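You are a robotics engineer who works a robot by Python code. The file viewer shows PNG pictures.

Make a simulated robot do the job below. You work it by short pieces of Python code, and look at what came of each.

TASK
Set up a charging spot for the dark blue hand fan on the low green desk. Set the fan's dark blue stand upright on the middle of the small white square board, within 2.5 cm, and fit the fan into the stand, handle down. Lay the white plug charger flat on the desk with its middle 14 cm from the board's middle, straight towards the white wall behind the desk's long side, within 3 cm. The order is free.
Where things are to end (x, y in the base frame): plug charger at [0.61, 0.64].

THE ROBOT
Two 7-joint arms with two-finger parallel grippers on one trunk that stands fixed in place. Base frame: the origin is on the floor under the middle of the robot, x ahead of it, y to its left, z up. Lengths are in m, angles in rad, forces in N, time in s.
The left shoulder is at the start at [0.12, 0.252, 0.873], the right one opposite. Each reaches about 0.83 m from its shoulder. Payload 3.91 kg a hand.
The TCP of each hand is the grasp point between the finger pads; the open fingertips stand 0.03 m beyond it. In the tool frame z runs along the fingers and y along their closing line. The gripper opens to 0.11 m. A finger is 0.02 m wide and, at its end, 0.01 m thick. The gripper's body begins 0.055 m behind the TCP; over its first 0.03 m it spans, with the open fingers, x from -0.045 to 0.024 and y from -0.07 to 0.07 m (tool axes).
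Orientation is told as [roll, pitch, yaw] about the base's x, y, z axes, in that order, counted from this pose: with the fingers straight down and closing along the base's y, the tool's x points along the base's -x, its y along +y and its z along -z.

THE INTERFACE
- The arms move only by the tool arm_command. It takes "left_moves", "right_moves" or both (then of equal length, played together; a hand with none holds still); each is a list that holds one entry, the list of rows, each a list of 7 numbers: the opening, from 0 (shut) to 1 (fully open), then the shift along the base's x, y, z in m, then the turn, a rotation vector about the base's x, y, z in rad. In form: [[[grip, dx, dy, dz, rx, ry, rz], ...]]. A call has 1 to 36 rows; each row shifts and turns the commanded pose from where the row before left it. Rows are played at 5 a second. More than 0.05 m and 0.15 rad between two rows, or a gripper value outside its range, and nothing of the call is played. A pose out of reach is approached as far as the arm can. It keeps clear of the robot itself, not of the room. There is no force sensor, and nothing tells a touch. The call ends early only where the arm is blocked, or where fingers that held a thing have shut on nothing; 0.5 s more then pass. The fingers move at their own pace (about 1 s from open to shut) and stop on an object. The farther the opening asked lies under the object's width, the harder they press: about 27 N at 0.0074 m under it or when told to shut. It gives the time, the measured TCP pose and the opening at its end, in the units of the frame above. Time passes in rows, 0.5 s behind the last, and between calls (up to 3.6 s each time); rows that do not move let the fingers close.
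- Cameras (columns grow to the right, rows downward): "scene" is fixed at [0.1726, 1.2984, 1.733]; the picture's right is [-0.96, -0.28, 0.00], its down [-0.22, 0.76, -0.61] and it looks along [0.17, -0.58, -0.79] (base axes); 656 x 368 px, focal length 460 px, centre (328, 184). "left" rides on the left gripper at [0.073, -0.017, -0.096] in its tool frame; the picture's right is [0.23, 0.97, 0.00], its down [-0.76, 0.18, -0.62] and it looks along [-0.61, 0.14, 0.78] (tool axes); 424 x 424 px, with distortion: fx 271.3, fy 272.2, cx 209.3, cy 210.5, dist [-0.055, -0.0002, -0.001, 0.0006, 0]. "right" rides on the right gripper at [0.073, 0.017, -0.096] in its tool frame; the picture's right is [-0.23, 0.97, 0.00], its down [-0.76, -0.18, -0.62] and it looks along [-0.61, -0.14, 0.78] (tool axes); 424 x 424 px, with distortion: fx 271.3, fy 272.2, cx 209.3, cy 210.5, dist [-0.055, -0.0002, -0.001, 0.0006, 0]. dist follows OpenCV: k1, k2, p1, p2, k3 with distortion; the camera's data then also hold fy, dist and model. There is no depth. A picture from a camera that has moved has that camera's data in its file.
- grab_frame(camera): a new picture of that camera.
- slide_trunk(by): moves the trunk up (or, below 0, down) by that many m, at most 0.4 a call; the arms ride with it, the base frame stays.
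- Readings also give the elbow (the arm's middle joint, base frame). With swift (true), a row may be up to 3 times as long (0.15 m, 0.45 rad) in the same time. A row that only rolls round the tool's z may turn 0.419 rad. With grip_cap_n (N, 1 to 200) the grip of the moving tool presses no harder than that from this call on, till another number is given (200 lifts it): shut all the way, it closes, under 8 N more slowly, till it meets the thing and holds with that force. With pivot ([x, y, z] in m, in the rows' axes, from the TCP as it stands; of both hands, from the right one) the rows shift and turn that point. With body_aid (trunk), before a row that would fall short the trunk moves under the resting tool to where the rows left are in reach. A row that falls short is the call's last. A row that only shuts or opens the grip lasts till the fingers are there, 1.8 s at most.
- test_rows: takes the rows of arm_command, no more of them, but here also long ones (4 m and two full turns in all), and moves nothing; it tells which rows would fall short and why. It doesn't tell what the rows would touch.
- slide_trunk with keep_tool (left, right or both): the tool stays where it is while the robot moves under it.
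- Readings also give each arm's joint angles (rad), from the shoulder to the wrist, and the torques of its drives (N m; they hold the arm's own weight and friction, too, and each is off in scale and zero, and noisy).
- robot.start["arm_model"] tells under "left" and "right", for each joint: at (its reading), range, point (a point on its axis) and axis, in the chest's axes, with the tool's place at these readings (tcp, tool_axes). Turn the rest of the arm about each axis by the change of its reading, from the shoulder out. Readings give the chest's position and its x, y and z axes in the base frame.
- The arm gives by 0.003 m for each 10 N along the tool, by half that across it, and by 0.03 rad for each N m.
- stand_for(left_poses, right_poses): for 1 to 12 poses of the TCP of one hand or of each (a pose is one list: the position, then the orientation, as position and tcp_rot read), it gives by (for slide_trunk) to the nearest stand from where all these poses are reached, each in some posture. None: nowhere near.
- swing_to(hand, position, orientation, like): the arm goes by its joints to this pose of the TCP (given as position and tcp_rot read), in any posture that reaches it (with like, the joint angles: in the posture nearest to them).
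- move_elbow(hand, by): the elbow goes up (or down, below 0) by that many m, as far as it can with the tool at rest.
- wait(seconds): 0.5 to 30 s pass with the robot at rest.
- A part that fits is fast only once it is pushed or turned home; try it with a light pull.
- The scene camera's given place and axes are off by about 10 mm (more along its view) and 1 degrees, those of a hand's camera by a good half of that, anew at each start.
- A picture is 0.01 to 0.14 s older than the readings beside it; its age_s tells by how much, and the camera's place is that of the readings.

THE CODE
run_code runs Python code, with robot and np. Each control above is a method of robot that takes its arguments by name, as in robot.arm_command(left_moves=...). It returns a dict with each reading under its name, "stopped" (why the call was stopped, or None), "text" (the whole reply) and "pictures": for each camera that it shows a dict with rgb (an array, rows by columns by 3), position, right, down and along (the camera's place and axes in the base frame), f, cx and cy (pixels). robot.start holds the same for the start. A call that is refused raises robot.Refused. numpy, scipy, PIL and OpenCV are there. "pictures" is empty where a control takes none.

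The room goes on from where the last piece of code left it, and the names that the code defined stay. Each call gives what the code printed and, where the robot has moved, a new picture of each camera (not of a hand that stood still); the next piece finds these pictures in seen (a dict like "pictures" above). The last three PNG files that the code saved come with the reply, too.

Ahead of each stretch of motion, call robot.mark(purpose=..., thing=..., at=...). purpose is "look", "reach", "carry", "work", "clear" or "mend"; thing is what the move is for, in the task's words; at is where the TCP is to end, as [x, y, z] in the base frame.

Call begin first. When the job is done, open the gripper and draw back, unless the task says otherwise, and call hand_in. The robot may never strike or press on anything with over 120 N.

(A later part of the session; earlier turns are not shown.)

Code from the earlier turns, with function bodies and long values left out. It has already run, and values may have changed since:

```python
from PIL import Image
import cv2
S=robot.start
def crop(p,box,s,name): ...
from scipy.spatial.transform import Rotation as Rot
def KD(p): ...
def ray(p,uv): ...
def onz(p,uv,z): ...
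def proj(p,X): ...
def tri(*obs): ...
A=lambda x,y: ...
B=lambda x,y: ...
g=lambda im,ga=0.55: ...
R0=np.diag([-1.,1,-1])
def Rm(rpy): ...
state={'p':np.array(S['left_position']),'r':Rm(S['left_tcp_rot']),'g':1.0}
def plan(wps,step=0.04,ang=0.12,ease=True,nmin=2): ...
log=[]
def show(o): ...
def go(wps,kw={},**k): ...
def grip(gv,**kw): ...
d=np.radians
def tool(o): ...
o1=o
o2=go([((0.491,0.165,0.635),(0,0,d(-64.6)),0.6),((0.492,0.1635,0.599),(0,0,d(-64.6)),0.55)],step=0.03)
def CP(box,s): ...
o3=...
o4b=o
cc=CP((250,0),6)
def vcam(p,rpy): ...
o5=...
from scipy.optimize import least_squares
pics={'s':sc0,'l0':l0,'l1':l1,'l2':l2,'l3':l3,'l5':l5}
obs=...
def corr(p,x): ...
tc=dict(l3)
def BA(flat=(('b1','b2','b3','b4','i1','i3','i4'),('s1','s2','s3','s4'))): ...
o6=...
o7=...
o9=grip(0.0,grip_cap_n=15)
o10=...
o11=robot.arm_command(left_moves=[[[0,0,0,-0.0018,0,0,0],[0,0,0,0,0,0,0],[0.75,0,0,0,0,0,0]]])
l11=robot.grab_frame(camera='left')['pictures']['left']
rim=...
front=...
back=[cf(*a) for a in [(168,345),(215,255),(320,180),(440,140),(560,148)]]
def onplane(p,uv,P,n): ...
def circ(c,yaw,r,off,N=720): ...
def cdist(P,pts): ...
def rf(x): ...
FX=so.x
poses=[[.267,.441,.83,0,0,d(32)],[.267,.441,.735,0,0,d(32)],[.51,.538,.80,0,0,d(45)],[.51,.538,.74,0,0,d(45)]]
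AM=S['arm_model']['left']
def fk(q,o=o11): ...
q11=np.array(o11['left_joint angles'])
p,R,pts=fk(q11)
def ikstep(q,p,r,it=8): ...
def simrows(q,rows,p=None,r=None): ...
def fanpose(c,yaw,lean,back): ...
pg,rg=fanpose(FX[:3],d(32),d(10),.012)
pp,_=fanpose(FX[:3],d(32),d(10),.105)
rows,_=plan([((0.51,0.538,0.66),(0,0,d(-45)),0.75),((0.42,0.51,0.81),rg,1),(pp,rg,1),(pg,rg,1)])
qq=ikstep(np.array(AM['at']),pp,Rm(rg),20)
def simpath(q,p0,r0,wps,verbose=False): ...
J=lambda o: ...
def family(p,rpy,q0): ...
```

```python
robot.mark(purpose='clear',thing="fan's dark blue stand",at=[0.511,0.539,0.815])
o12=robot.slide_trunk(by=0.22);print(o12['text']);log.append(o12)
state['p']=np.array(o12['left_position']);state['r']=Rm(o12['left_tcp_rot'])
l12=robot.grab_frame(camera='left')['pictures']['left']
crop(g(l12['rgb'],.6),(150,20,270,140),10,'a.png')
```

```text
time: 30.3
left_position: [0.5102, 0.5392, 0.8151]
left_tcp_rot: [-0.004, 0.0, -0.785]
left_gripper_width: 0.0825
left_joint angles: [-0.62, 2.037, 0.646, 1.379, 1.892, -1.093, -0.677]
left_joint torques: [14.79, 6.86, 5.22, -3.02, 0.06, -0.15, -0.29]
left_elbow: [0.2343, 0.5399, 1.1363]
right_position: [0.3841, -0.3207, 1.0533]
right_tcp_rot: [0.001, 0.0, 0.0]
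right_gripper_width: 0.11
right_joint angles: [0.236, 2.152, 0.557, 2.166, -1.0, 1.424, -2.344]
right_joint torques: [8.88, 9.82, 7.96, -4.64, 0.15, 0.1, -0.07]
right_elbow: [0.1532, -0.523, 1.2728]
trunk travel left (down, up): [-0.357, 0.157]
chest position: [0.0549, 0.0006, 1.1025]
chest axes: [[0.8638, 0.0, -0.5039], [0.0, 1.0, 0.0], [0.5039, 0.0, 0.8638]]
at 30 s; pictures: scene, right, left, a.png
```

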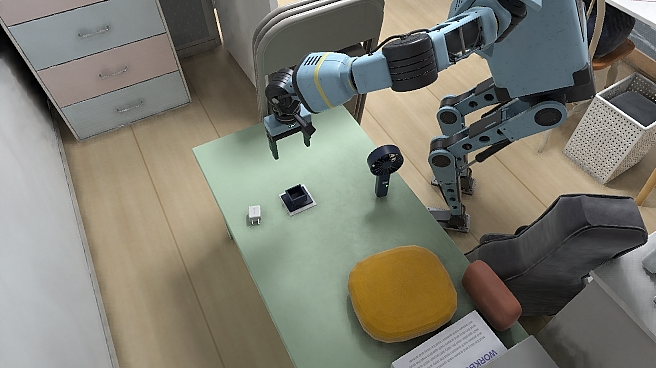

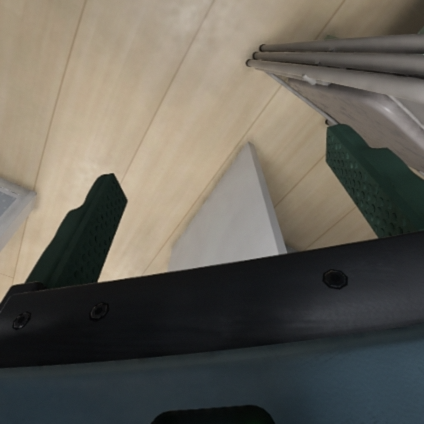

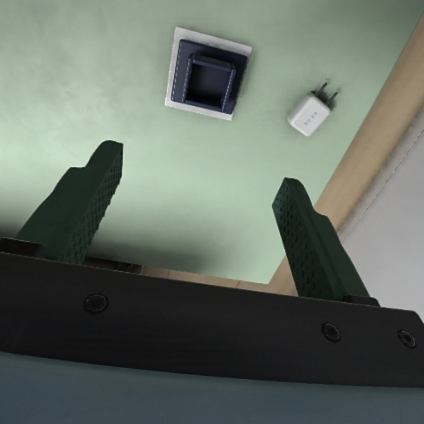

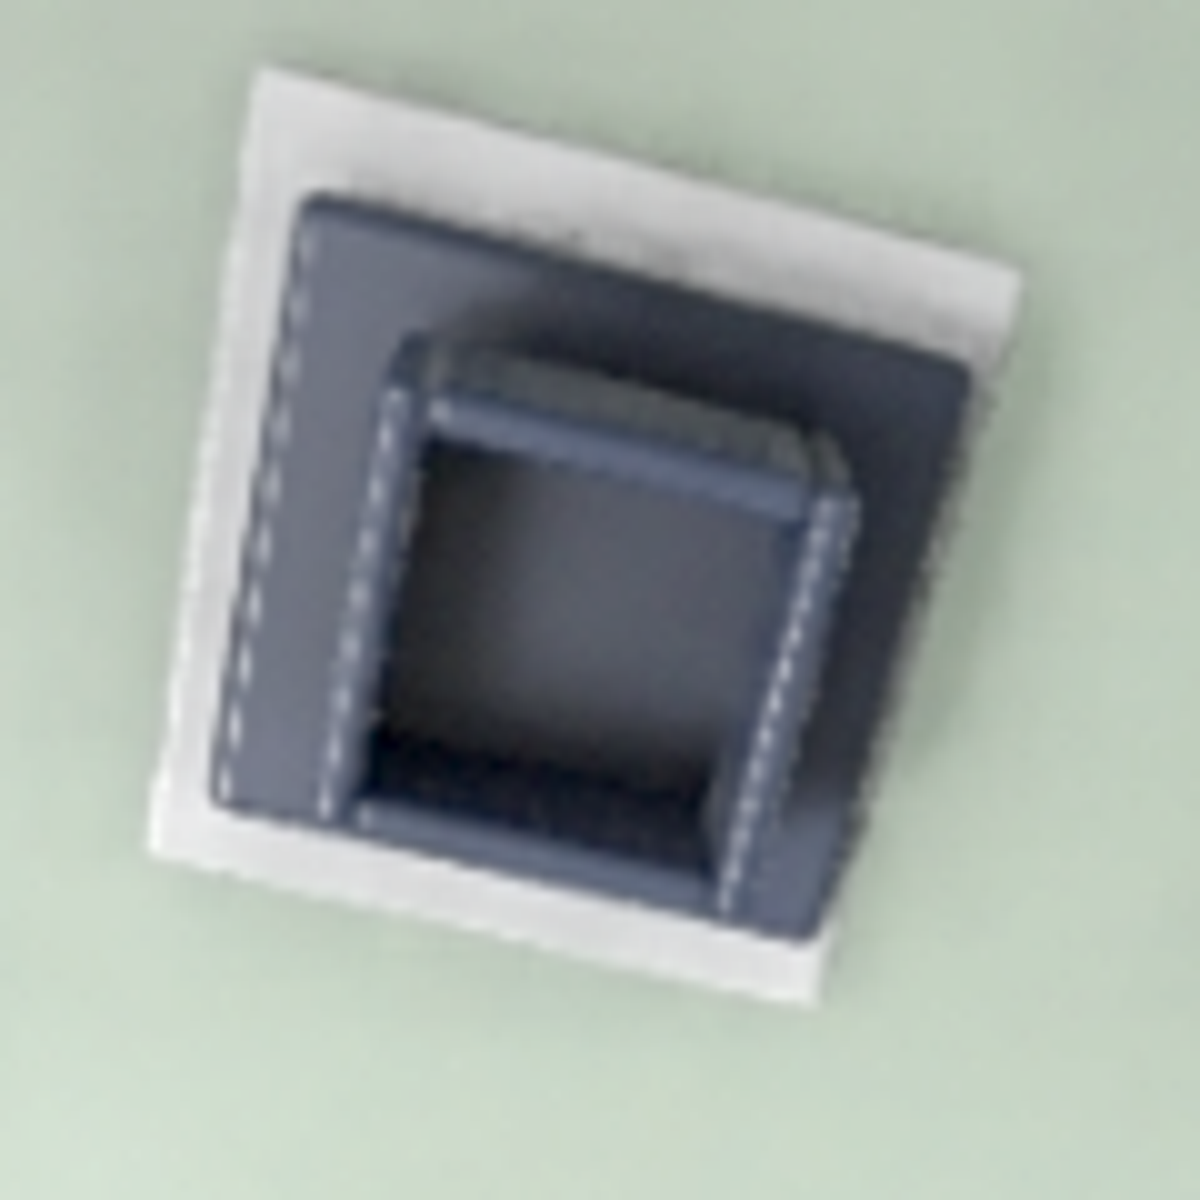

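```python
fk.__defaults__=(o12,)
rows,_=plan([((0.265,0.444,0.82),(0,0,d(-58)),1),((0.267,0.441,0.725),(0,0,d(-58)),1),((0.28,0.446,0.79),(0,0,d(-58)),1),((0.51,0.538,0.79),(0,0,d(-45)),1),((0.51,0.538,0.73),(0,0,d(-45)),1)])
tt=robot.test_rows(left_moves=[rows])['text'];print(tt);simrows(J(o12),rows)
assert 'every row' in tt
robot.mark(purpose='reach',thing='dark blue hand fan',at=[0.267,0.441,0.725])
o13=go([((0.265,0.444,0.82),(0,0,d(-58)),1)],step=0.035)
l13=robot.grab_frame(camera='left')['pictures']['left']
crop(g(l13['rgb'],.55),(90,50,330,270),6,'a.png')
```

```text
every row is in reach
[0.498 0.534 0.815] [-0.58  2.    0.63  1.45  1.85 -1.09 -0.65] [0.221 0.548 1.14 ]
[0.471 0.524 0.816] [-0.5   1.92  0.59  1.59  1.76 -1.11 -0.59] [0.195 0.56  1.138]
[0.436 0.51  0.817] [-0.39  1.79  0.54  1.76  1.64 -1.17 -0.53] [0.159 0.574 1.126]
[0.4   0.496 0.817] [-0.28  1.65  0.51  1.92  1.52 -1.27 -0.49] [0.119 0.583 1.101]
[0.364 0.483 0.818] [-0.21  1.47  0.53  2.06  1.4  -1.42 -0.48] [0.078 0.585 1.061]
[0.329 0.469 0.819] [-0.22  1.3   0.6   2.19  1.31 -1.56 -0.5 ] [0.04  0.578 1.021]
[0.293 0.455 0.819] [-0.27  1.16  0.68  2.32  1.26 -1.65 -0.53] [0.005 0.565 0.995]
[0.265 0.444 0.812] [-0.33  1.06  0.72  2.41  1.2  -1.67 -0.56] [-0.023  0.553  0.981]
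[0.266 0.443 0.774] [-0.34  1.07  0.59  2.36  1.11 -1.56 -0.56] [-0.022  0.553  0.98 ]
[0.267 0.441 0.736] [-0.32  1.09  0.44  2.3   1.03 -1.45 -0.55] [-0.016  0.554  0.978]
[0.272 0.443 0.751] [-0.31  1.1   0.48  2.31  1.07 -1.49 -0.55] [-0.012  0.556  0.981]
[0.28  0.446 0.789] [-0.31  1.12  0.6   2.34  1.16 -1.58 -0.55] [-0.007  0.56   0.987]
[0.314 0.46  0.79 ] [-0.21  1.24  0.51  2.22  1.22 -1.52 -0.51] [0.028 0.572 1.005]
[0.35  0.474 0.79 ] [-0.1   1.39  0.37  2.1   1.31 -1.41 -0.48] [0.066 0.582 1.037]
[0.385 0.488 0.79 ] [-0.07  1.71  0.16  1.96  1.51 -1.12 -0.45] [0.125 0.582 1.117]
[0.421 0.502 0.79 ] [-0.26  1.89  0.24  1.81  1.68 -0.97 -0.51] [0.171 0.567 1.15 ]
[0.456 0.516 0.79 ] [-0.4   1.99  0.34  1.65  1.82 -0.94 -0.58] [0.205 0.553 1.156]
[0.491 0.531 0.79 ] [-0.53  2.08  0.43  1.47  1.95 -0.94 -0.67] [0.236 0.538 1.152]
[0.51  0.538 0.772] [-0.66  2.13  0.48  1.34  2.02 -0.91 -0.72] [0.257 0.527 1.139]
[0.51  0.538 0.743] [-0.75  2.16  0.5   1.3   2.05 -0.86 -0.74] [0.268 0.522 1.124]
[0.51  0.538 0.73 ] [-0.8   2.17  0.52  1.27  2.06 -0.83 -0.75] [0.272 0.519 1.116]
stopped None
time 32.8
left_position [0.2654, 0.4456, 0.8188]
left_tcp_rot [0.0, -0.002, -1.009]
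left_gripper_width 0.1096
left_joint angles [-0.384, 1.086, 0.773, 2.412, 1.234, -1.656, -0.548]
left_joint torques [1.9, 7.6, 4.29, 2.26, -0.05, -0.17, -0.32]
left_elbow [-0.0231, 0.5562, 0.9929]
chest position [0.0551, 0.0006, 1.1024]
at 33 s; pictures: scene, left, a.png
```

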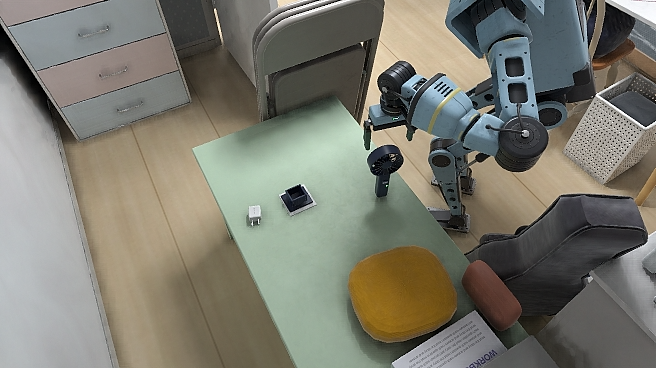

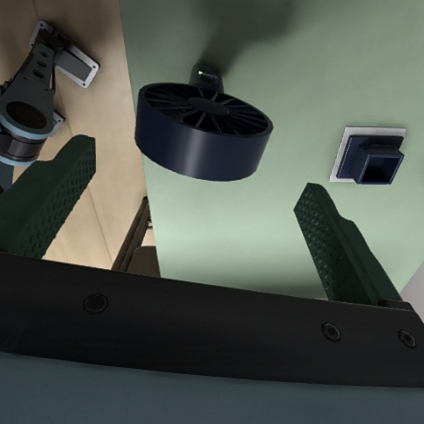

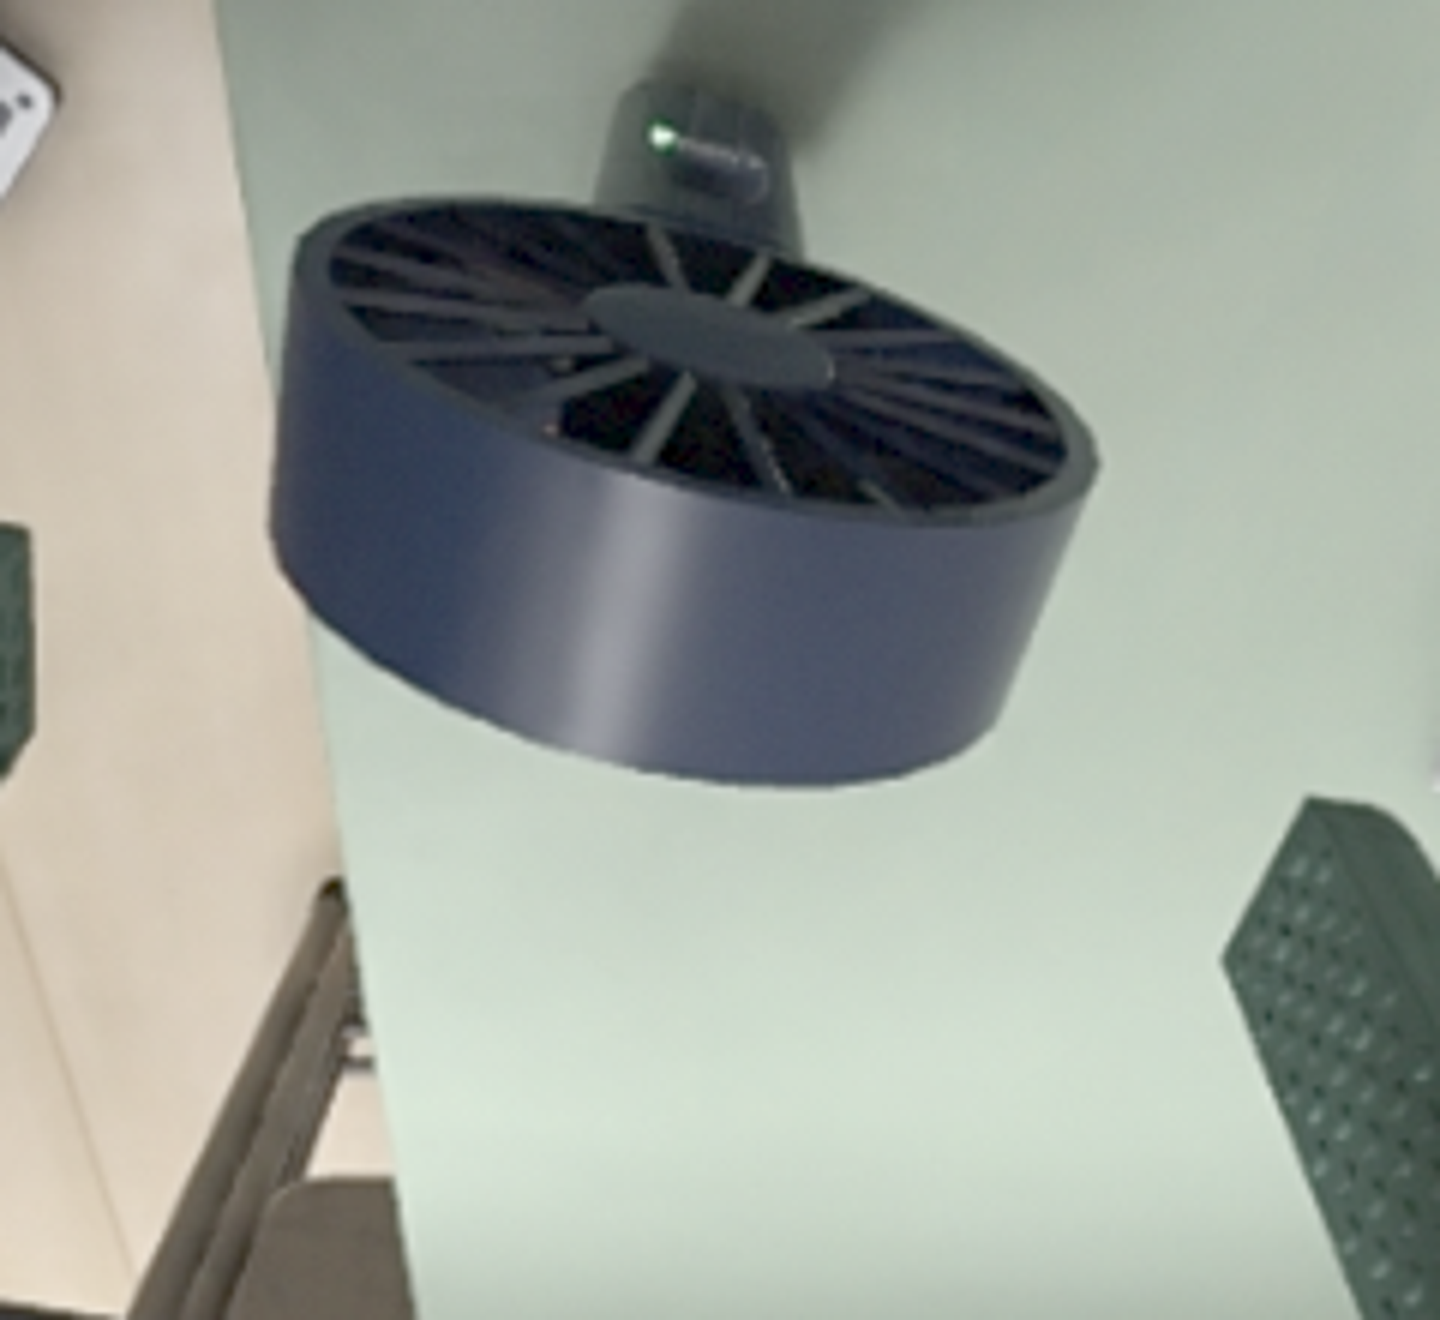

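```python
c13=CP((90,50),6);c12=CP((150,20),10);c11=CP((100,60),6)
pics.update(l12=l12,l13=l13,l11=l11)
obs['b2'].update(l12=c12(258,65),l13=(345.5,126.5));obs['b4'].update(l12=c12(1024,268),l13=(406.5,128.5),l11=c11(1255,256))
obs['b3'].update(l12=c12(818,1004));obs['b1'].update(l12=c12(146,852),l13=(329,181),l11=c11(102,905))
obs['t1']={'l11':c11(281,1047),'l12':c12(334,812)};obs['t2']={'l11':c11(340,550),'l12':c12(402,398)}
obs['t3']={'l11':c11(1022,708),'l12':c12(838,498)};obs['t4']={'l11':c11(835,1140),'l12':c12(732,906)}
H,SC,X,C=BA(flat=(('b1','b2','b3','b4','i1','i3','i4'),('s1','s2','s3','s4'),('t1','t2','t3','t4')));cs=C['s']
f13=[c13(*a) for a in [(294,255),(330,217),(400,199),(480,197),(580,207),(850,273),(950,318),(1040,378),(1085,428),(1101,465),(1060,512),(950,529),(800,519),(640,484),(480,422),(370,357),(310,298)]]
b13=[c13(*a) for a in [(272,545),(315,615),(400,677),(500,724),(640,769),(800,787),(900,777),(975,743)]]
def rf(x):
    c=x[:3];return np.r_[cdist(proj(C['l0'],circ(c,x[3],x[4],-x[5])),rim),cdist(proj(cs,circ(c,x[3],x[4],x[5])),front),cdist(proj(cs,circ(c,x[3],x[4],-x[5])),back),cdist(proj(C['l13'],circ(c,x[3],x[4],x[5])),f13),cdist(proj(C['l13'],circ(c,x[3],x[4],-x[5])),b13)]
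so=least_squares(rf,FX,diff_step=1e-3);FX=so.x;print(FX,np.degrees(FX[3]),so.fun.round(1))
t_=np.array([np.cos(FX[3]),np.sin(FX[3]),0]);n_=np.array([-t_[1],t_[0],0])
for a in [(618,100),(645,80),(740,98),(780,125)]:
    P=onz(C['l13'],c13(*a),.552)-FX[:3];print(P@t_,P@n_)
print('rel. hand',C['l13']['position']-corr(l13,H)['position'])
```

```text
cost 26.172430126487427 226 h [ 0.0021 -0.0005  0.0015  0.007   0.0064  0.0034] [0.0004 0.001  0.0017 0.0023 0.0018 0.0019] s [-0.0024  0.0066 -0.0027 -0.007  -0.0077 -0.0011] f [-0.0006  0.001  -0.0002]
b1 [0.5097 0.4751 0.5526] {'s': [0.4, 0.1], 'l0': [0.2, 0.4], 'l5': [-0.1, 0.7], 'l3': [-0.5, 0.2], 'l12': [-0.0, 0.3], 'l13': [-0.4, 0.6], 'l11': [0.6, -0.6]}
b2 [0.4462 0.5381 0.5526] {'s': [0.0, -0.3], 'l0': [-0.1, -0.0], 'l5': [0.3, 0.3], 'l12': [-0.2, -0.6], 'l13': [0.2, 0.1]}
b3 [0.5729 0.5384 0.5527] {'s': [-0.1, 0.3], 'l0': [0.2, 0.1], 'l3': [-0.0, -0.2], 'l12': [-0.3, 0.4]}
b4 [0.5096 0.6014 0.5527] {'s': [-0.2, -0.3], 'l5': [0.2, -0.2], 'l3': [-0.2, -0.3], 'l12': [0.2, -0.1], 'l13': [0.0, -0.2], 'l11': [-0.2, 0.5]}
i1 [0.5097 0.4887 0.5527] {'l0': [-0.2, 0.2], 'l5': [-0.3, -0.3], 'l3': [0.2, -0.1]}
i3 [0.559  0.5378 0.5527] {'l0': [-0.1, -0.0], 'l3': [0.0, -0.1]}
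i4 [0.5099 0.5877 0.5527] {'l5': [-0.3, -0.5], 'l3': [0.2, 0.1]}
s1 [0.3262 0.5547 0.5872] {'l5': [0.2, 0.0], 'l0': [0.1, -0.4], 's': [-0.4, -0.3]}
s2 [0.31   0.5961 0.5871] {'l5': [0.1, 0.2], 'l0': [0.2, -0.1], 's': [0.0, 0.2]}
s3 [0.3537 0.6131 0.5872] {'l5': [0.1, 0.1], 'l0': [-0.1, -0.2], 's': [0.3, 0.5]}
s4 [0.3701 0.5718 0.5872] {'l5': [0.0, -0.0], 'l0': [-0.0, -0.1], 's': [-0.1, 0.0]}
p1 [0.4706 0.1896 0.561 ] {'l0': [0.2, 0.2], 'l1': [0.1, 0.1], 'l2': [-0.1, -0.0]}
p2 [0.488  0.1976 0.5608] {'l0': [0.0, -0.0], 'l1': [-0.0, -0.1], 'l2': [0.0, 0.0]}
A [0.493  0.1639 0.5718] {'l0': [-0.1, -0.2], 'l1': [-0.3, -0.2], 'l2': [0.3, 0.1]}
5 [0.4998 0.149  0.5724] {'l1': [-0.3, -0.1], 'l2': [0.2, 0.0]}
dc [0.5272 0.051  0.5605] {'s': [-0.5, -0.9], 'l1': [-0.1, -0.3]}
t1 [0.5105 0.5078 0.5928] {'l11': [-0.0, -0.0], 'l12': [0.1, 0.1]}
t2 [0.479  0.5388 0.5927] {'l11': [-0.1, 0.2], 'l12': [0.5, -0.8]}
t3 [0.5126 0.5714 0.5928] {'l11': [0.0, -0.2], 'l12': [-0.1, 1.0]}
t4 [0.5435 0.5407 0.5928] {'l11': [-0.0, -0.0], 'l12': [0.1, 0.0]}
[0.2672 0.4411 0.7098 0.5524 0.0501 0.016 ] 31.64935495729336 [ 0.1 -0.   1.   0.8  0.5 -0.9 -1.3  0.3  0.7  0.9  0.4  0.7  0.5  0.7
  1.1  0.5 -0.3 -0.8 -0.7  0.   1.2  0.2 -0.2 -0.2 -0.4 -0.6 -0.3 -0.4
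 -0.5 -0.3 -0.1 -0.7 -0.5  0.1  0.6 -0.1 -0.3 -0.2 -0.6 -0.8 -0.2  0.5
  0.8 -0.3 -0.1  0.3  0.6  0.1  0.  -0.   0.3]
-0.01785445133317919 0.010891798616303093
-0.013354731878722787 0.01575737542557287
0.005936246066162876 0.017031141843414376
0.015063855205249119 0.014085852672885125
rel. hand [ 0.0001 -0.0001  0.0001]
at 33 s; pictures: none, as the robot has not moved
```

```python
yg=FX[3]-np.pi/2
robot.mark(purpose='reach',thing='dark blue hand fan',at=[0.267,0.441,0.72])
o14=go([((0.2672,0.4409,0.765),(0,0,yg),1)],step=0.016)
l14=robot.grab_frame(camera='left')['pictures']['left'];L14=corr(l14,H)
def overlay(p,curves,box,s,name,ga=.55):
    im=cv2.resize(g(p['rgb'],ga)[box[1]:box[3],box[0]:box[2]],None,fx=s,fy=s,interpolation=cv2.INTER_CUBIC).copy()
    for cu in curves:
        for u in proj(p,cu): cv2.circle(im,(int((u[0]-box[0]+.5)*s),int((u[1]-box[1]+.5)*s)),2,(255,0,0),-1)
    Image.fromarray(im).save(name)
overlay(L14,[circ(FX[:3],FX[3],FX[4],s*FX[5],60) for s in(-1,1)],(60,40,360,290),5,'a.png')
e=np.array(o14['left_position'])-FX[:3];print(e@t_,e@n_)
```

```text
stopped None
time 34.4
left_position [0.2677, 0.4425, 0.7654]
left_tcp_rot [-0.002, -0.002, -1.018]
left_gripper_width 0.1096
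left_joint angles [-0.38, 1.117, 0.567, 2.342, 1.103, -1.492, -0.539]
left_joint torques [1.97, 7.71, 4.63, 2.81, -0.02, -0.19, -0.26]
left_elbow [-0.0205, 0.5581, 0.9905]
chest position [0.055, 0.0006, 1.1024]
0.0011686740301668967 0.0009591671111674851
at 34 s; pictures: scene, left, a.png
```

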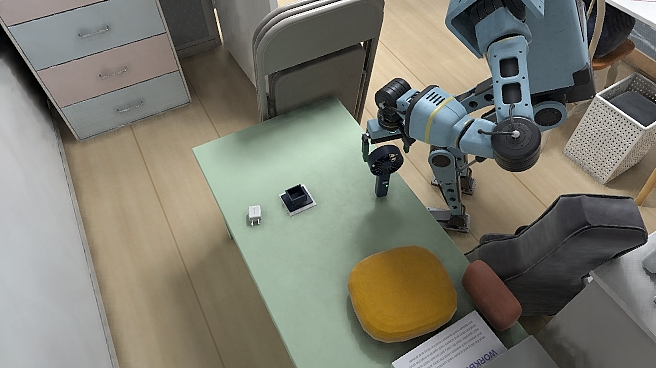

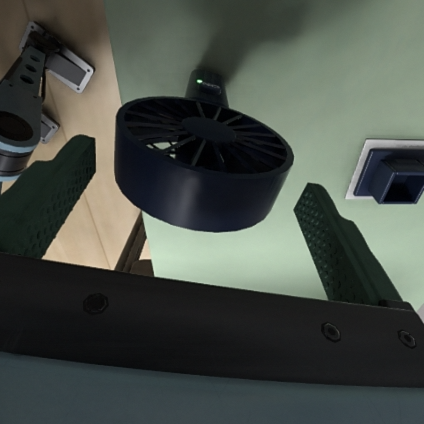

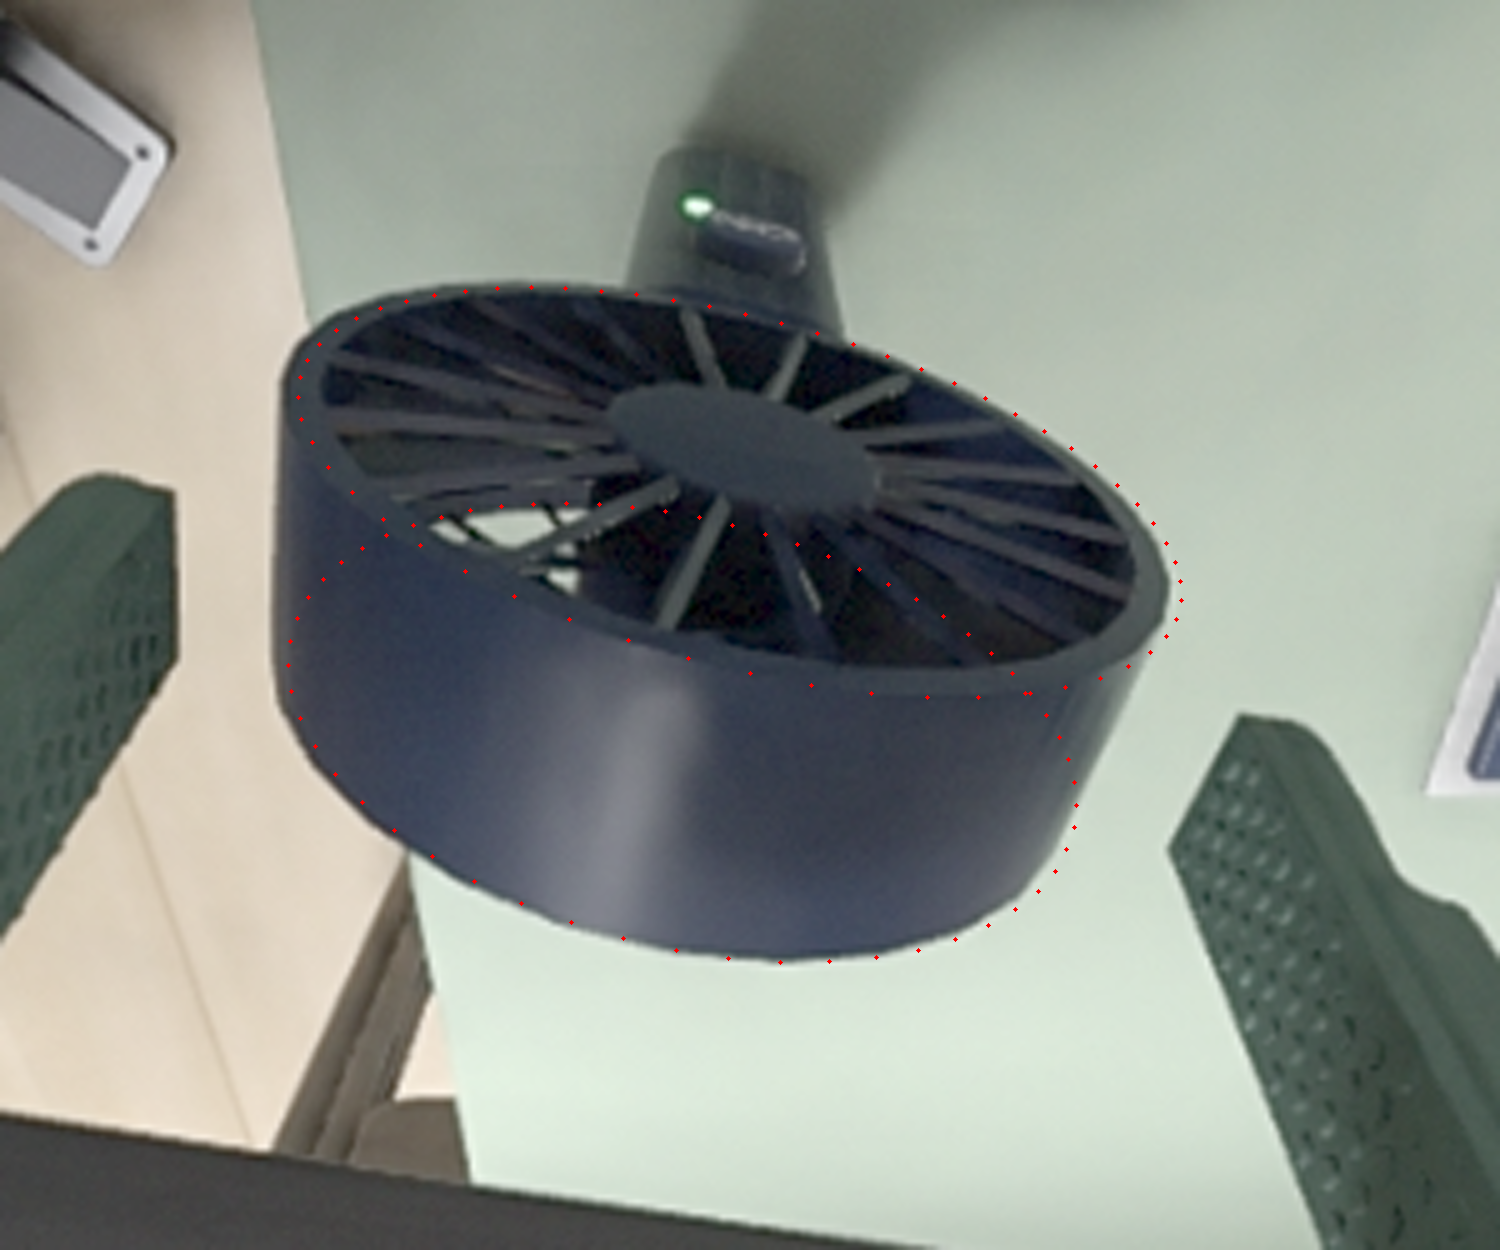

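```python
TC=corr(tc,H)
def wcam(o):
    p,R=tool(o);c=dict(TC)
    for k in ['right','down','along']:c[k]=R@TC[k]
    c['position']=p+R@TC['position'];return c
c14=CP((60,40),5);W14=wcam(o14)
f14=[c14(*a) for a in [(280,390),(300,345),(370,303),(500,281),(620,288),(900,363),(1010,416),(1100,478),(1150,535),(1169,590),(1140,652),(1060,688),(930,697),(750,670),(570,614),(420,540),(320,462)]]
b14=[c14(*a) for a in [(275,690),(315,770),(400,840),(520,903),(680,950),(790,961),(920,947),(1020,897)]]
def rf2(x,W,f_,b_): return np.r_[cdist(proj(W,circ(x[:3],x[3],x[4],x[5])),f_),cdist(proj(W,circ(x[:3],x[3],x[4],-x[5])),b_),(x[4]-.05)/.0005]
so=least_squares(rf2,FX,diff_step=1e-3,args=(W14,f14,b14));print(so.x,np.degrees(so.x[3]),so.fun.round(1))
e=so.x[:3]-np.array(o14['left_position']);print('ring-tcp t,n',e@t_,e@n_)
tgt=(so.x[:3]+FX[:3])/2-0.0007*t_;tgt[2]=0.72;print(tgt)
assert abs(e@t_)<.004
o15=go([(tgt,(0,0,yg),1)],step=0.014)
l15=robot.grab_frame(camera='left')['pictures']['left']
crop(g(l15['rgb'],.55),(40,60,380,310),4,'a.png')
```

```text
[0.2667 0.4427 0.7111 0.5371 0.05   0.0161] 30.77445488105847 [-1.   0.4  1.   0.3  0.1  0.1 -0.  -0.2  0.   0.2 -0.  -0.4 -0.3  0.4
  0.8  0.8  0.  -0.4 -0.9  0.2  0.5  0.3  0.1 -0.2 -0.3  0. ]
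ring-tcp t,n -0.0007105217977115224 0.0006787696618399835
[0.2664 0.4415 0.72  ]
stopped None
time 35.9
left_position [0.2667, 0.4418, 0.72]
left_tcp_rot [-0.003, -0.002, -1.018]
left_gripper_width 0.1096
left_joint angles [-0.353, 1.157, 0.386, 2.262, 1.018, -1.349, -0.518]
left_joint torques [3.06, 8.43, 4.44, 3.03, -0.04, -0.08, -0.23]
left_elbow [-0.0076, 0.5608, 0.9931]
chest position [0.055, 0.0006, 1.1026]
at 36 s; pictures: scene, left, a.png
```

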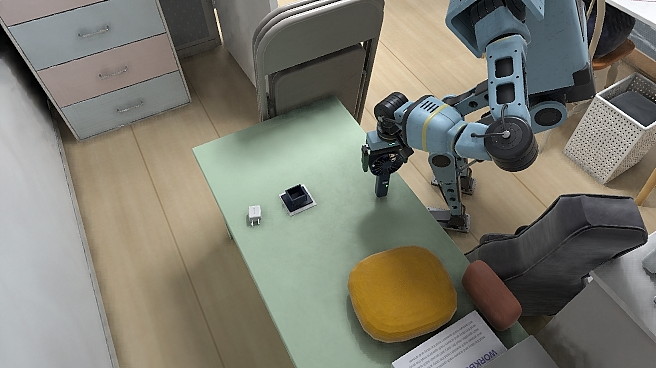

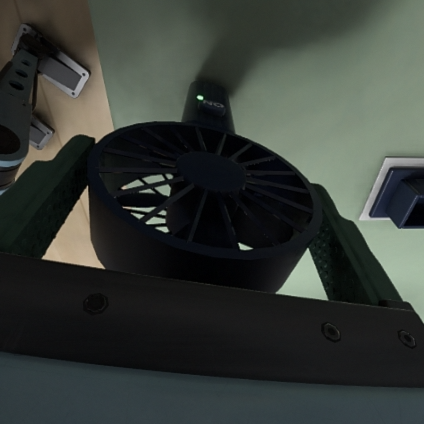

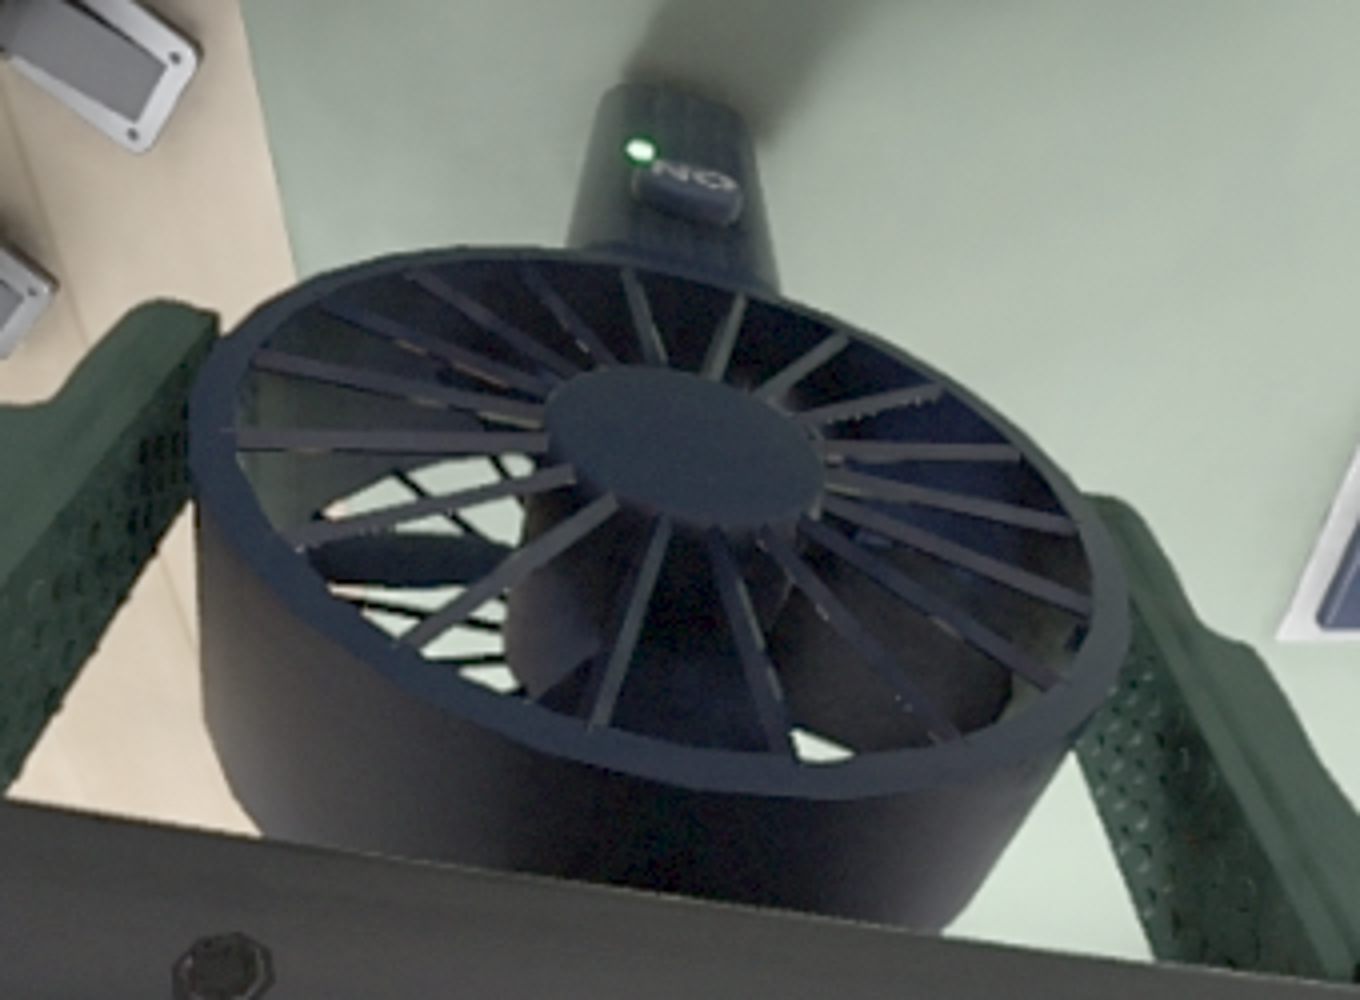

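```python
o16=grip(0.0,grip_cap_n=22)
l16=robot.grab_frame(camera='left')['pictures']['left']
crop(g(l16['rgb'],.55),(40,60,380,310),4,'a.png')
```

```text
stopped None
time 36.8
left_position [0.2669, 0.4419, 0.7201]
left_tcp_rot [-0.002, -0.002, -1.018]
left_gripper_width 0.0994
left_joint angles [-0.353, 1.155, 0.386, 2.262, 1.018, -1.349, -0.518]
left_joint torques [3.02, 9.23, 4.36, 2.86, 0.06, -0.04, -0.24]
left_elbow [-0.0076, 0.5608, 0.9931]
chest position [0.055, 0.0006, 1.1026]
at 37 s; pictures: scene, left, a.png
```

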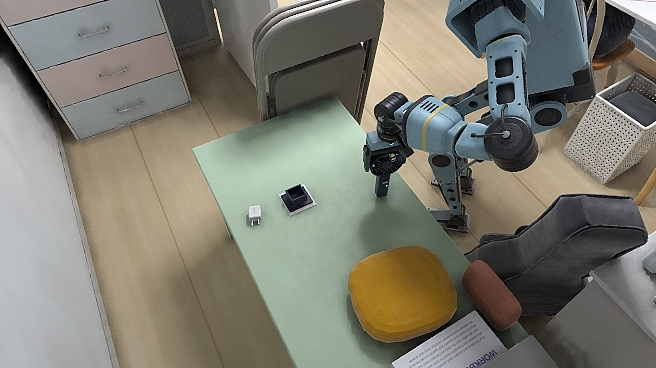

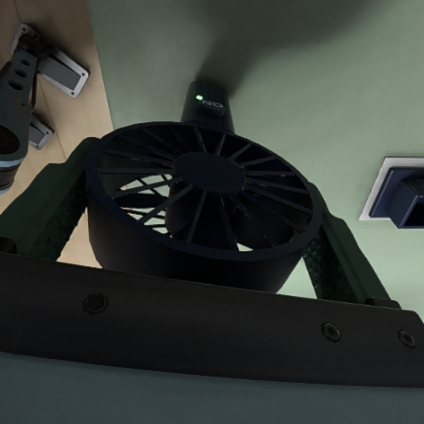

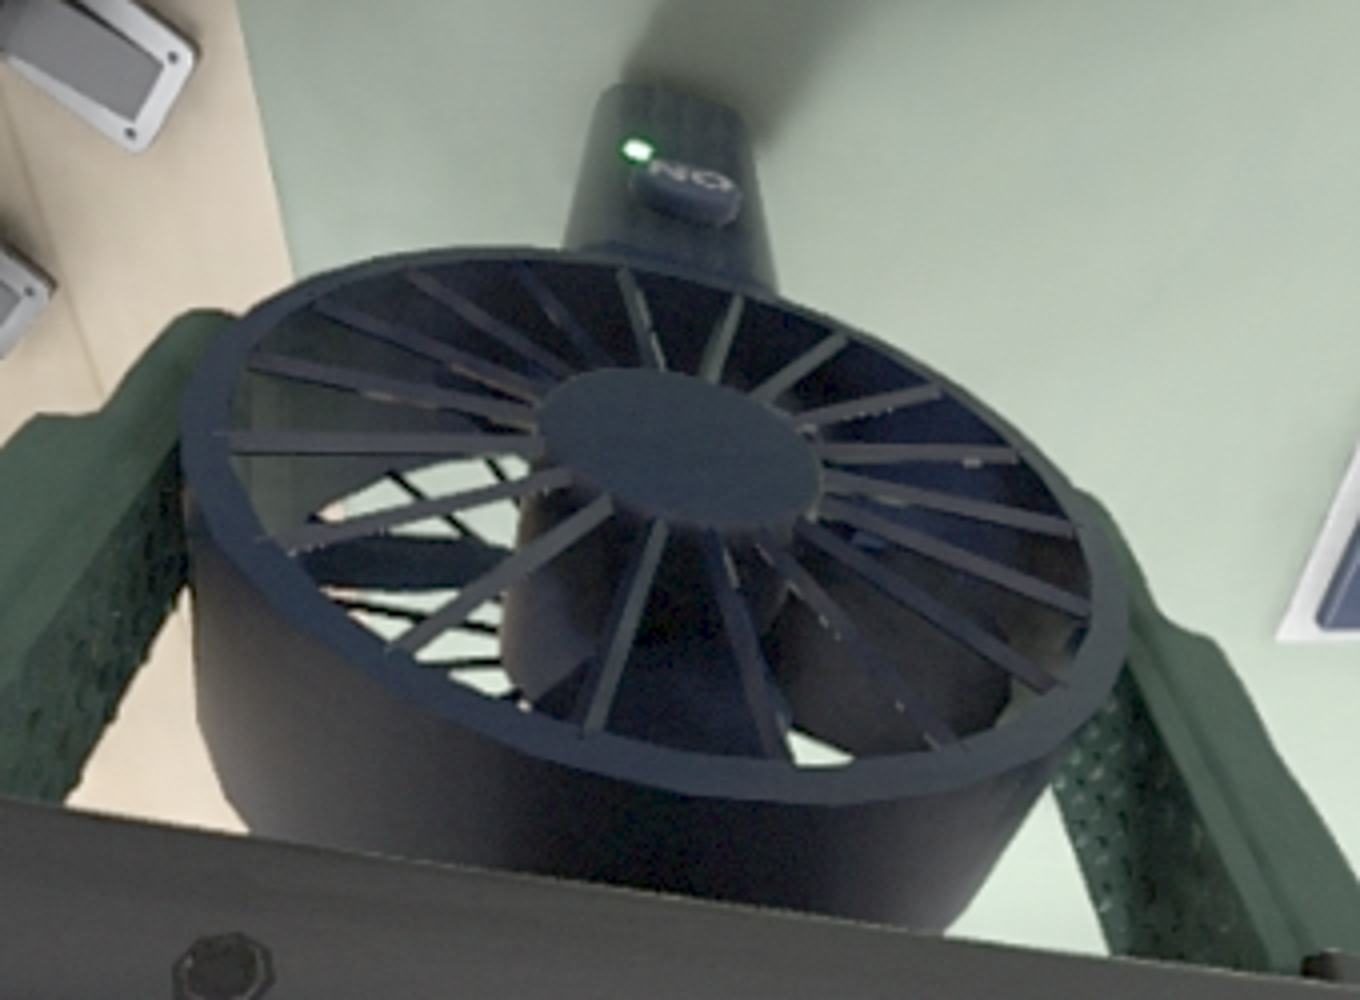

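```python
T=np.array([X[k] for k in('t1','t2','t3','t4')]);SM=T.mean(0);v=T[3]+T[2]-T[0]-T[1];SY=np.arctan2(v[1],v[0]);print(SM,np.degrees(SY))
robot.mark(purpose='carry',thing='dark blue hand fan',at=[float(SM[0]),float(SM[1]),0.73])
ys=SY-np.pi/2
o17=go([((0.275,0.445,0.76),(0,0,yg),0),((0.33,0.467,0.795),(0,0,d(-55.5)),0),((0.49,0.531,0.797),(0,0,ys),0),((SM[0],SM[1],0.775),(0,0,ys),0)],step=0.024)
l17=robot.grab_frame(camera='left')['pictures']['left']
crop(g(l17['rgb'],.5),(150,30,270,150),10,'a.png')
s17=robot.grab_frame(camera='scene')['pictures']['scene'];crop(g(s17['rgb'],.55),(255,130,335,225),11,'b.png')
```

```text
[0.5114 0.5397 0.5928] 44.55284864222445
stopped None
time 40.4
left_position [0.5121, 0.5385, 0.7766]
left_tcp_rot [0.001, -0.002, -0.8]
left_gripper_width 0.0994
left_joint angles [-0.682, 2.108, 0.55, 1.332, 1.984, -0.953, -0.73]
left_joint torques [16.2, 5.42, 4.08, -3.13, -0.07, 0.06, -0.25]
left_elbow [0.2521, 0.5285, 1.1352]
chest position [0.0551, 0.0007, 1.1026]
at 40 s; pictures: scene, left, a.png, b.png
```

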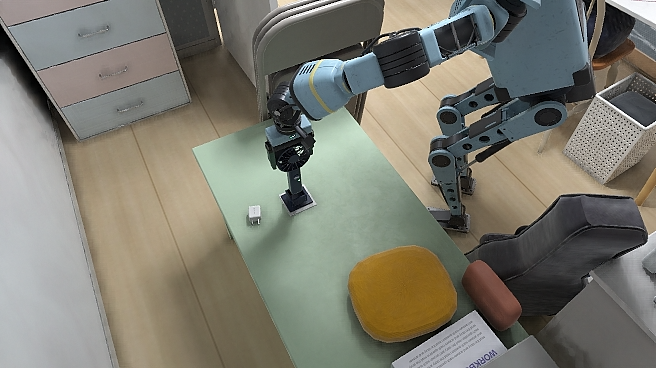

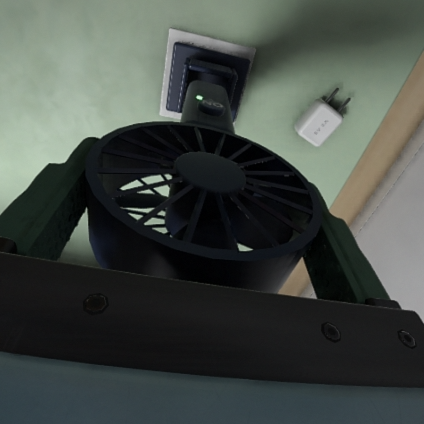

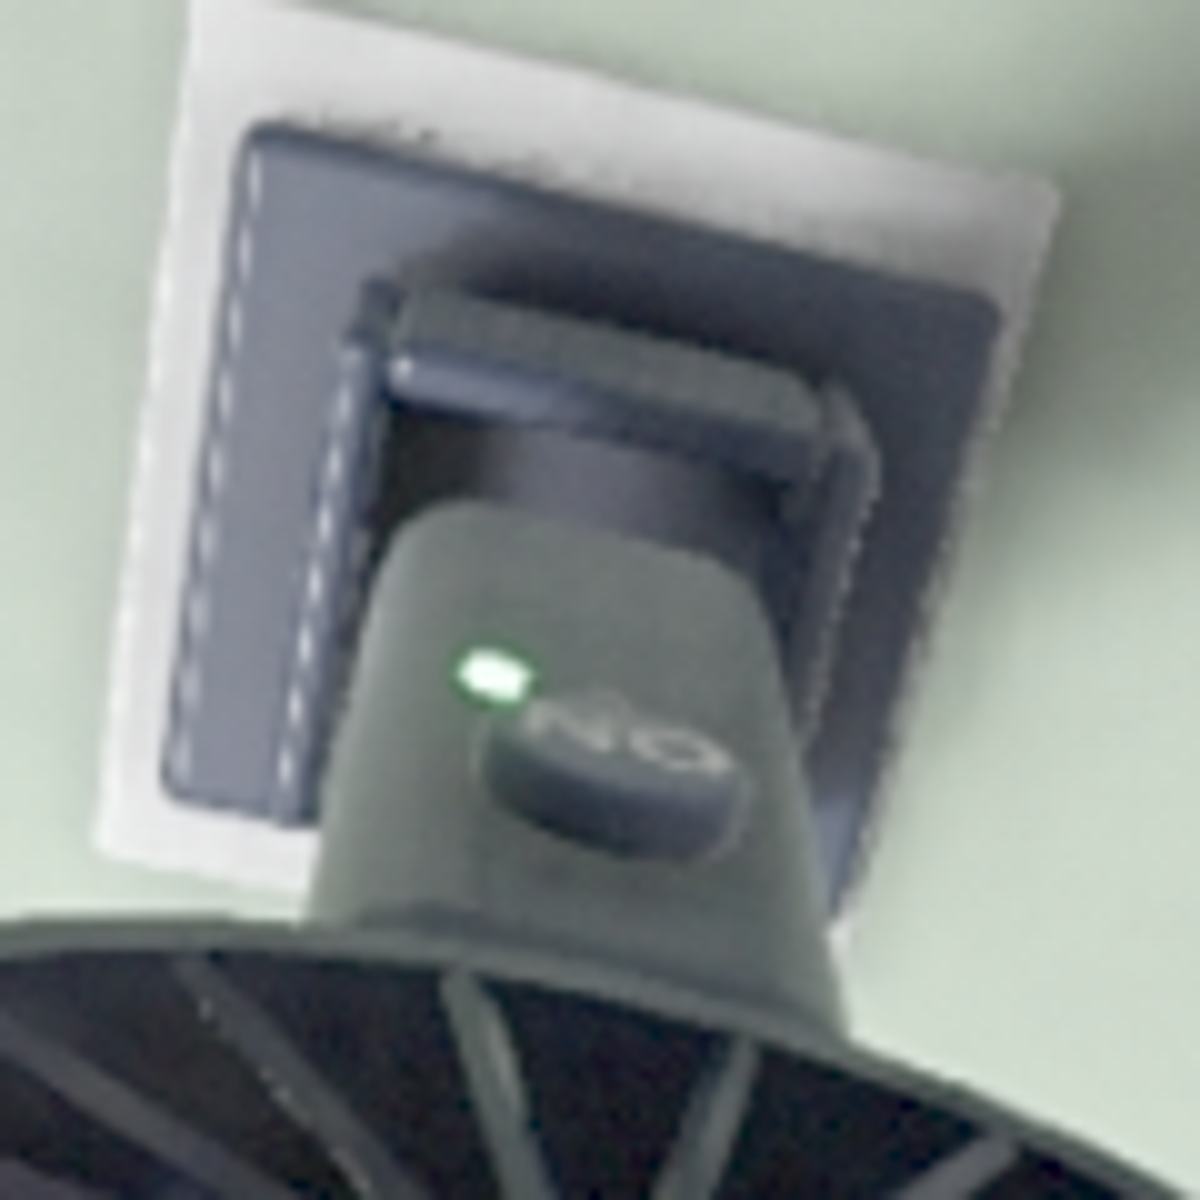

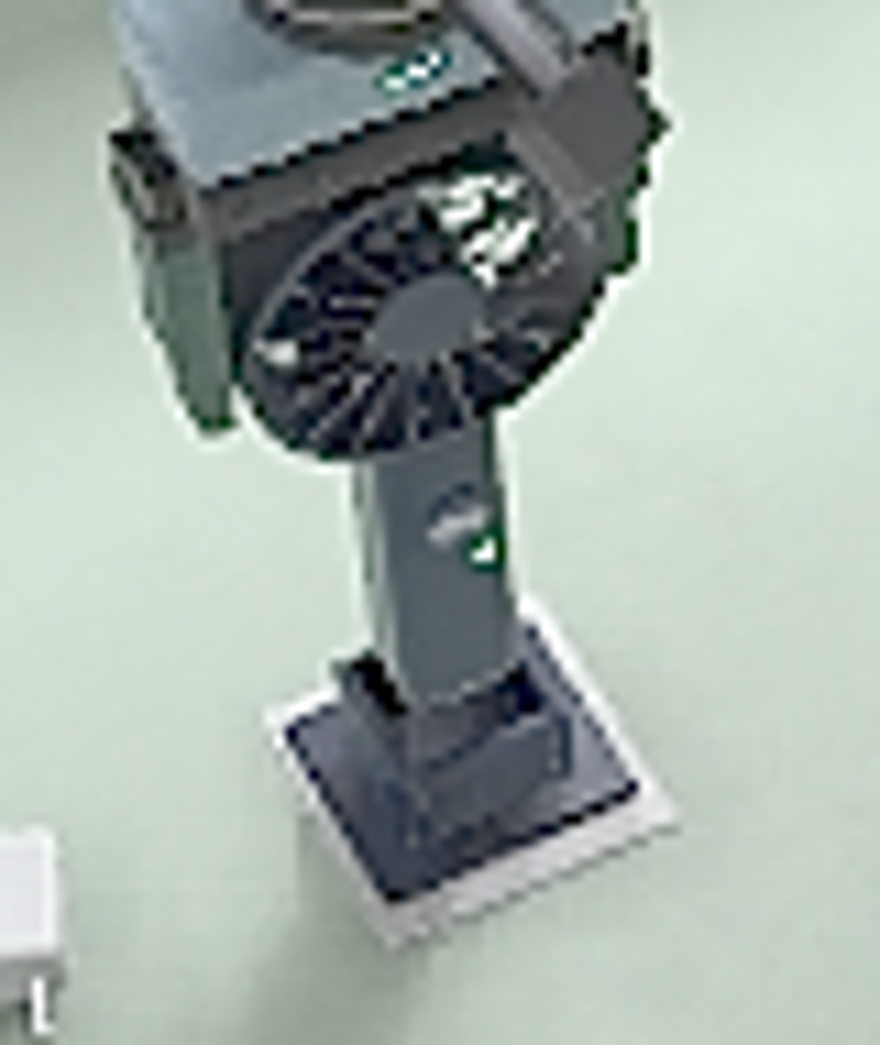

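```python
c17=CP((150,30),10);W=wcam(o17);ts=np.array([np.cos(SY),np.sin(SY),0]);ns=np.array([-ts[1],ts[0],0]);zh=o17['left_position'][2]-.1700
tn=lambda P:(round((P-SM)@ts*1000,1),round((P-SM)@ns*1000,1))
print('rim',[tn(onz(W,c17(*a),.592)) for a in [(362,352),(855,465),(290,815)]])
print('inner front edge',[tn(onz(W,c17(*a),.591)) for a in [(390,397),(790,482)]])
print('base',[tn(onz(W,c17(*a),.557)) for a in [(243,115),(1008,305),(160,800)]])
print('handle front',[tn(onz(W,c17(*a),zh+.003)) for a in [(480,500),(590,525),(700,555)]])
print('handle sides',[tn(onz(W,c17(*a),zh+.003)) for a in [(385,550),(400,525),(745,578),(760,610)]])
print('tcp',tn(np.array(o17['left_position'])))
c16=CP((40,60),4)
f16=[c16(*a) for a in [(181,410),(205,345),(300,280),(460,247),(560,249),(860,328),(980,400),(1070,485),(1120,570),(1128,640),(1080,735),(980,785),(840,804),(680,792),(520,750),(330,650),(215,525)]]
so=least_squares(lambda x:np.r_[cdist(proj(W,circ(x[:3],x[3],.05,.016)),f16)],[*o17['left_position'][:2],.767,SY],diff_step=1e-3);print(tn(so.x[:3]),so.x[2],np.degrees(so.x[3]),so.fun.round(1))
# handle's back edge from the start picture
for a in [(100,45),(180,75),(255,92)]:
    P=onplane(C['l0'],cc(*a),FX[:3]+.018*t_,t_)-FX[:3];print('l0',P@n_,P[2])
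print('side',[(onz(C['l0'],cc(*a),.551)-FX[:3])@n_ for a in [(88,10),(98,45)]])
```

```text
rim [(np.float64(-23.3), np.float64(21.0)), (np.float64(24.2), np.float64(21.6)), (np.float64(-23.0), np.float64(-23.1))]
inner front edge [(np.float64(-20.0), np.float64(17.5)), (np.float64(18.7), np.float64(18.6))]
base [(np.float64(-39.8), np.float64(33.5)), (np.float64(40.3), np.float64(33.8)), (np.float64(-38.9), np.float64(-36.5))]
handle front [(np.float64(-10.3), np.float64(14.5)), (np.float64(-0.2), np.float64(14.6)), (np.float64(10.1), np.float64(14.3))]
handle sides [(np.float64(-17.8), np.float64(8.5)), (np.float64(-16.9), np.float64(10.9)), (np.float64(14.6), np.float64(13.3)), (np.float64(16.7), np.float64(10.9))]
tcp (np.float64(-0.3), np.float64(-1.3))
(np.float64(-0.3), np.float64(-0.9)) 0.7682803312070177 43.37368138548114 [-0.3 -0.7  0.5  0.4  0.2 -0.6 -0.2  0.2  0.2  0.3 -0.6 -0.1  0.4  0.2
 -0.3 -0.3  0.8]
l0 0.0029012512739504804 -0.2611679980134064
l0 -0.005879187371942347 -0.14116956297800398
l0 -0.007733236103839596 -0.0871540001465394
side [np.float64(-0.015100015254350866), np.float64(-0.01455361416300578)]
at 40 s; pictures: none, as the robot has not moved
```

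```python
PI=SM+.0004*ts-.0005*ns;ys2=ys+d(0.8)
robot.mark(purpose='work',thing='dark blue hand fan',at=[float(PI[0]),float(PI[1]),0.728])
o18=go([((PI[0],PI[1],0.762),(0,0,ys2),0),((PI[0],PI[1],0.733),(0,0,ys2),0)],step=0.007)
l18=robot.grab_frame(camera='left')['pictures']['left']
crop(g(l18['rgb'],.5),(140,20,280,160),8,'a.png')
s18=robot.grab_frame(camera='scene')['pictures']['scene'];crop(g(s18['rgb'],.55),(255,130,335,225),11,'b.png')
```

```text
stopped None
time 42.4
left_position [0.5116, 0.5403, 0.7339]
left_tcp_rot [-0.001, -0.002, -0.782]
left_gripper_width 0.0994
left_joint angles [-0.819, 2.147, 0.578, 1.26, 2.025, -0.873, -0.747]
left_joint torques [16.72, 3.44, 3.83, -3.78, -0.04, 0.01, -0.26]
left_elbow [0.2684, 0.5208, 1.1123]
chest position [0.055, 0.0007, 1.1026]
at 42 s; pictures: scene, left, a.png, b.png
```

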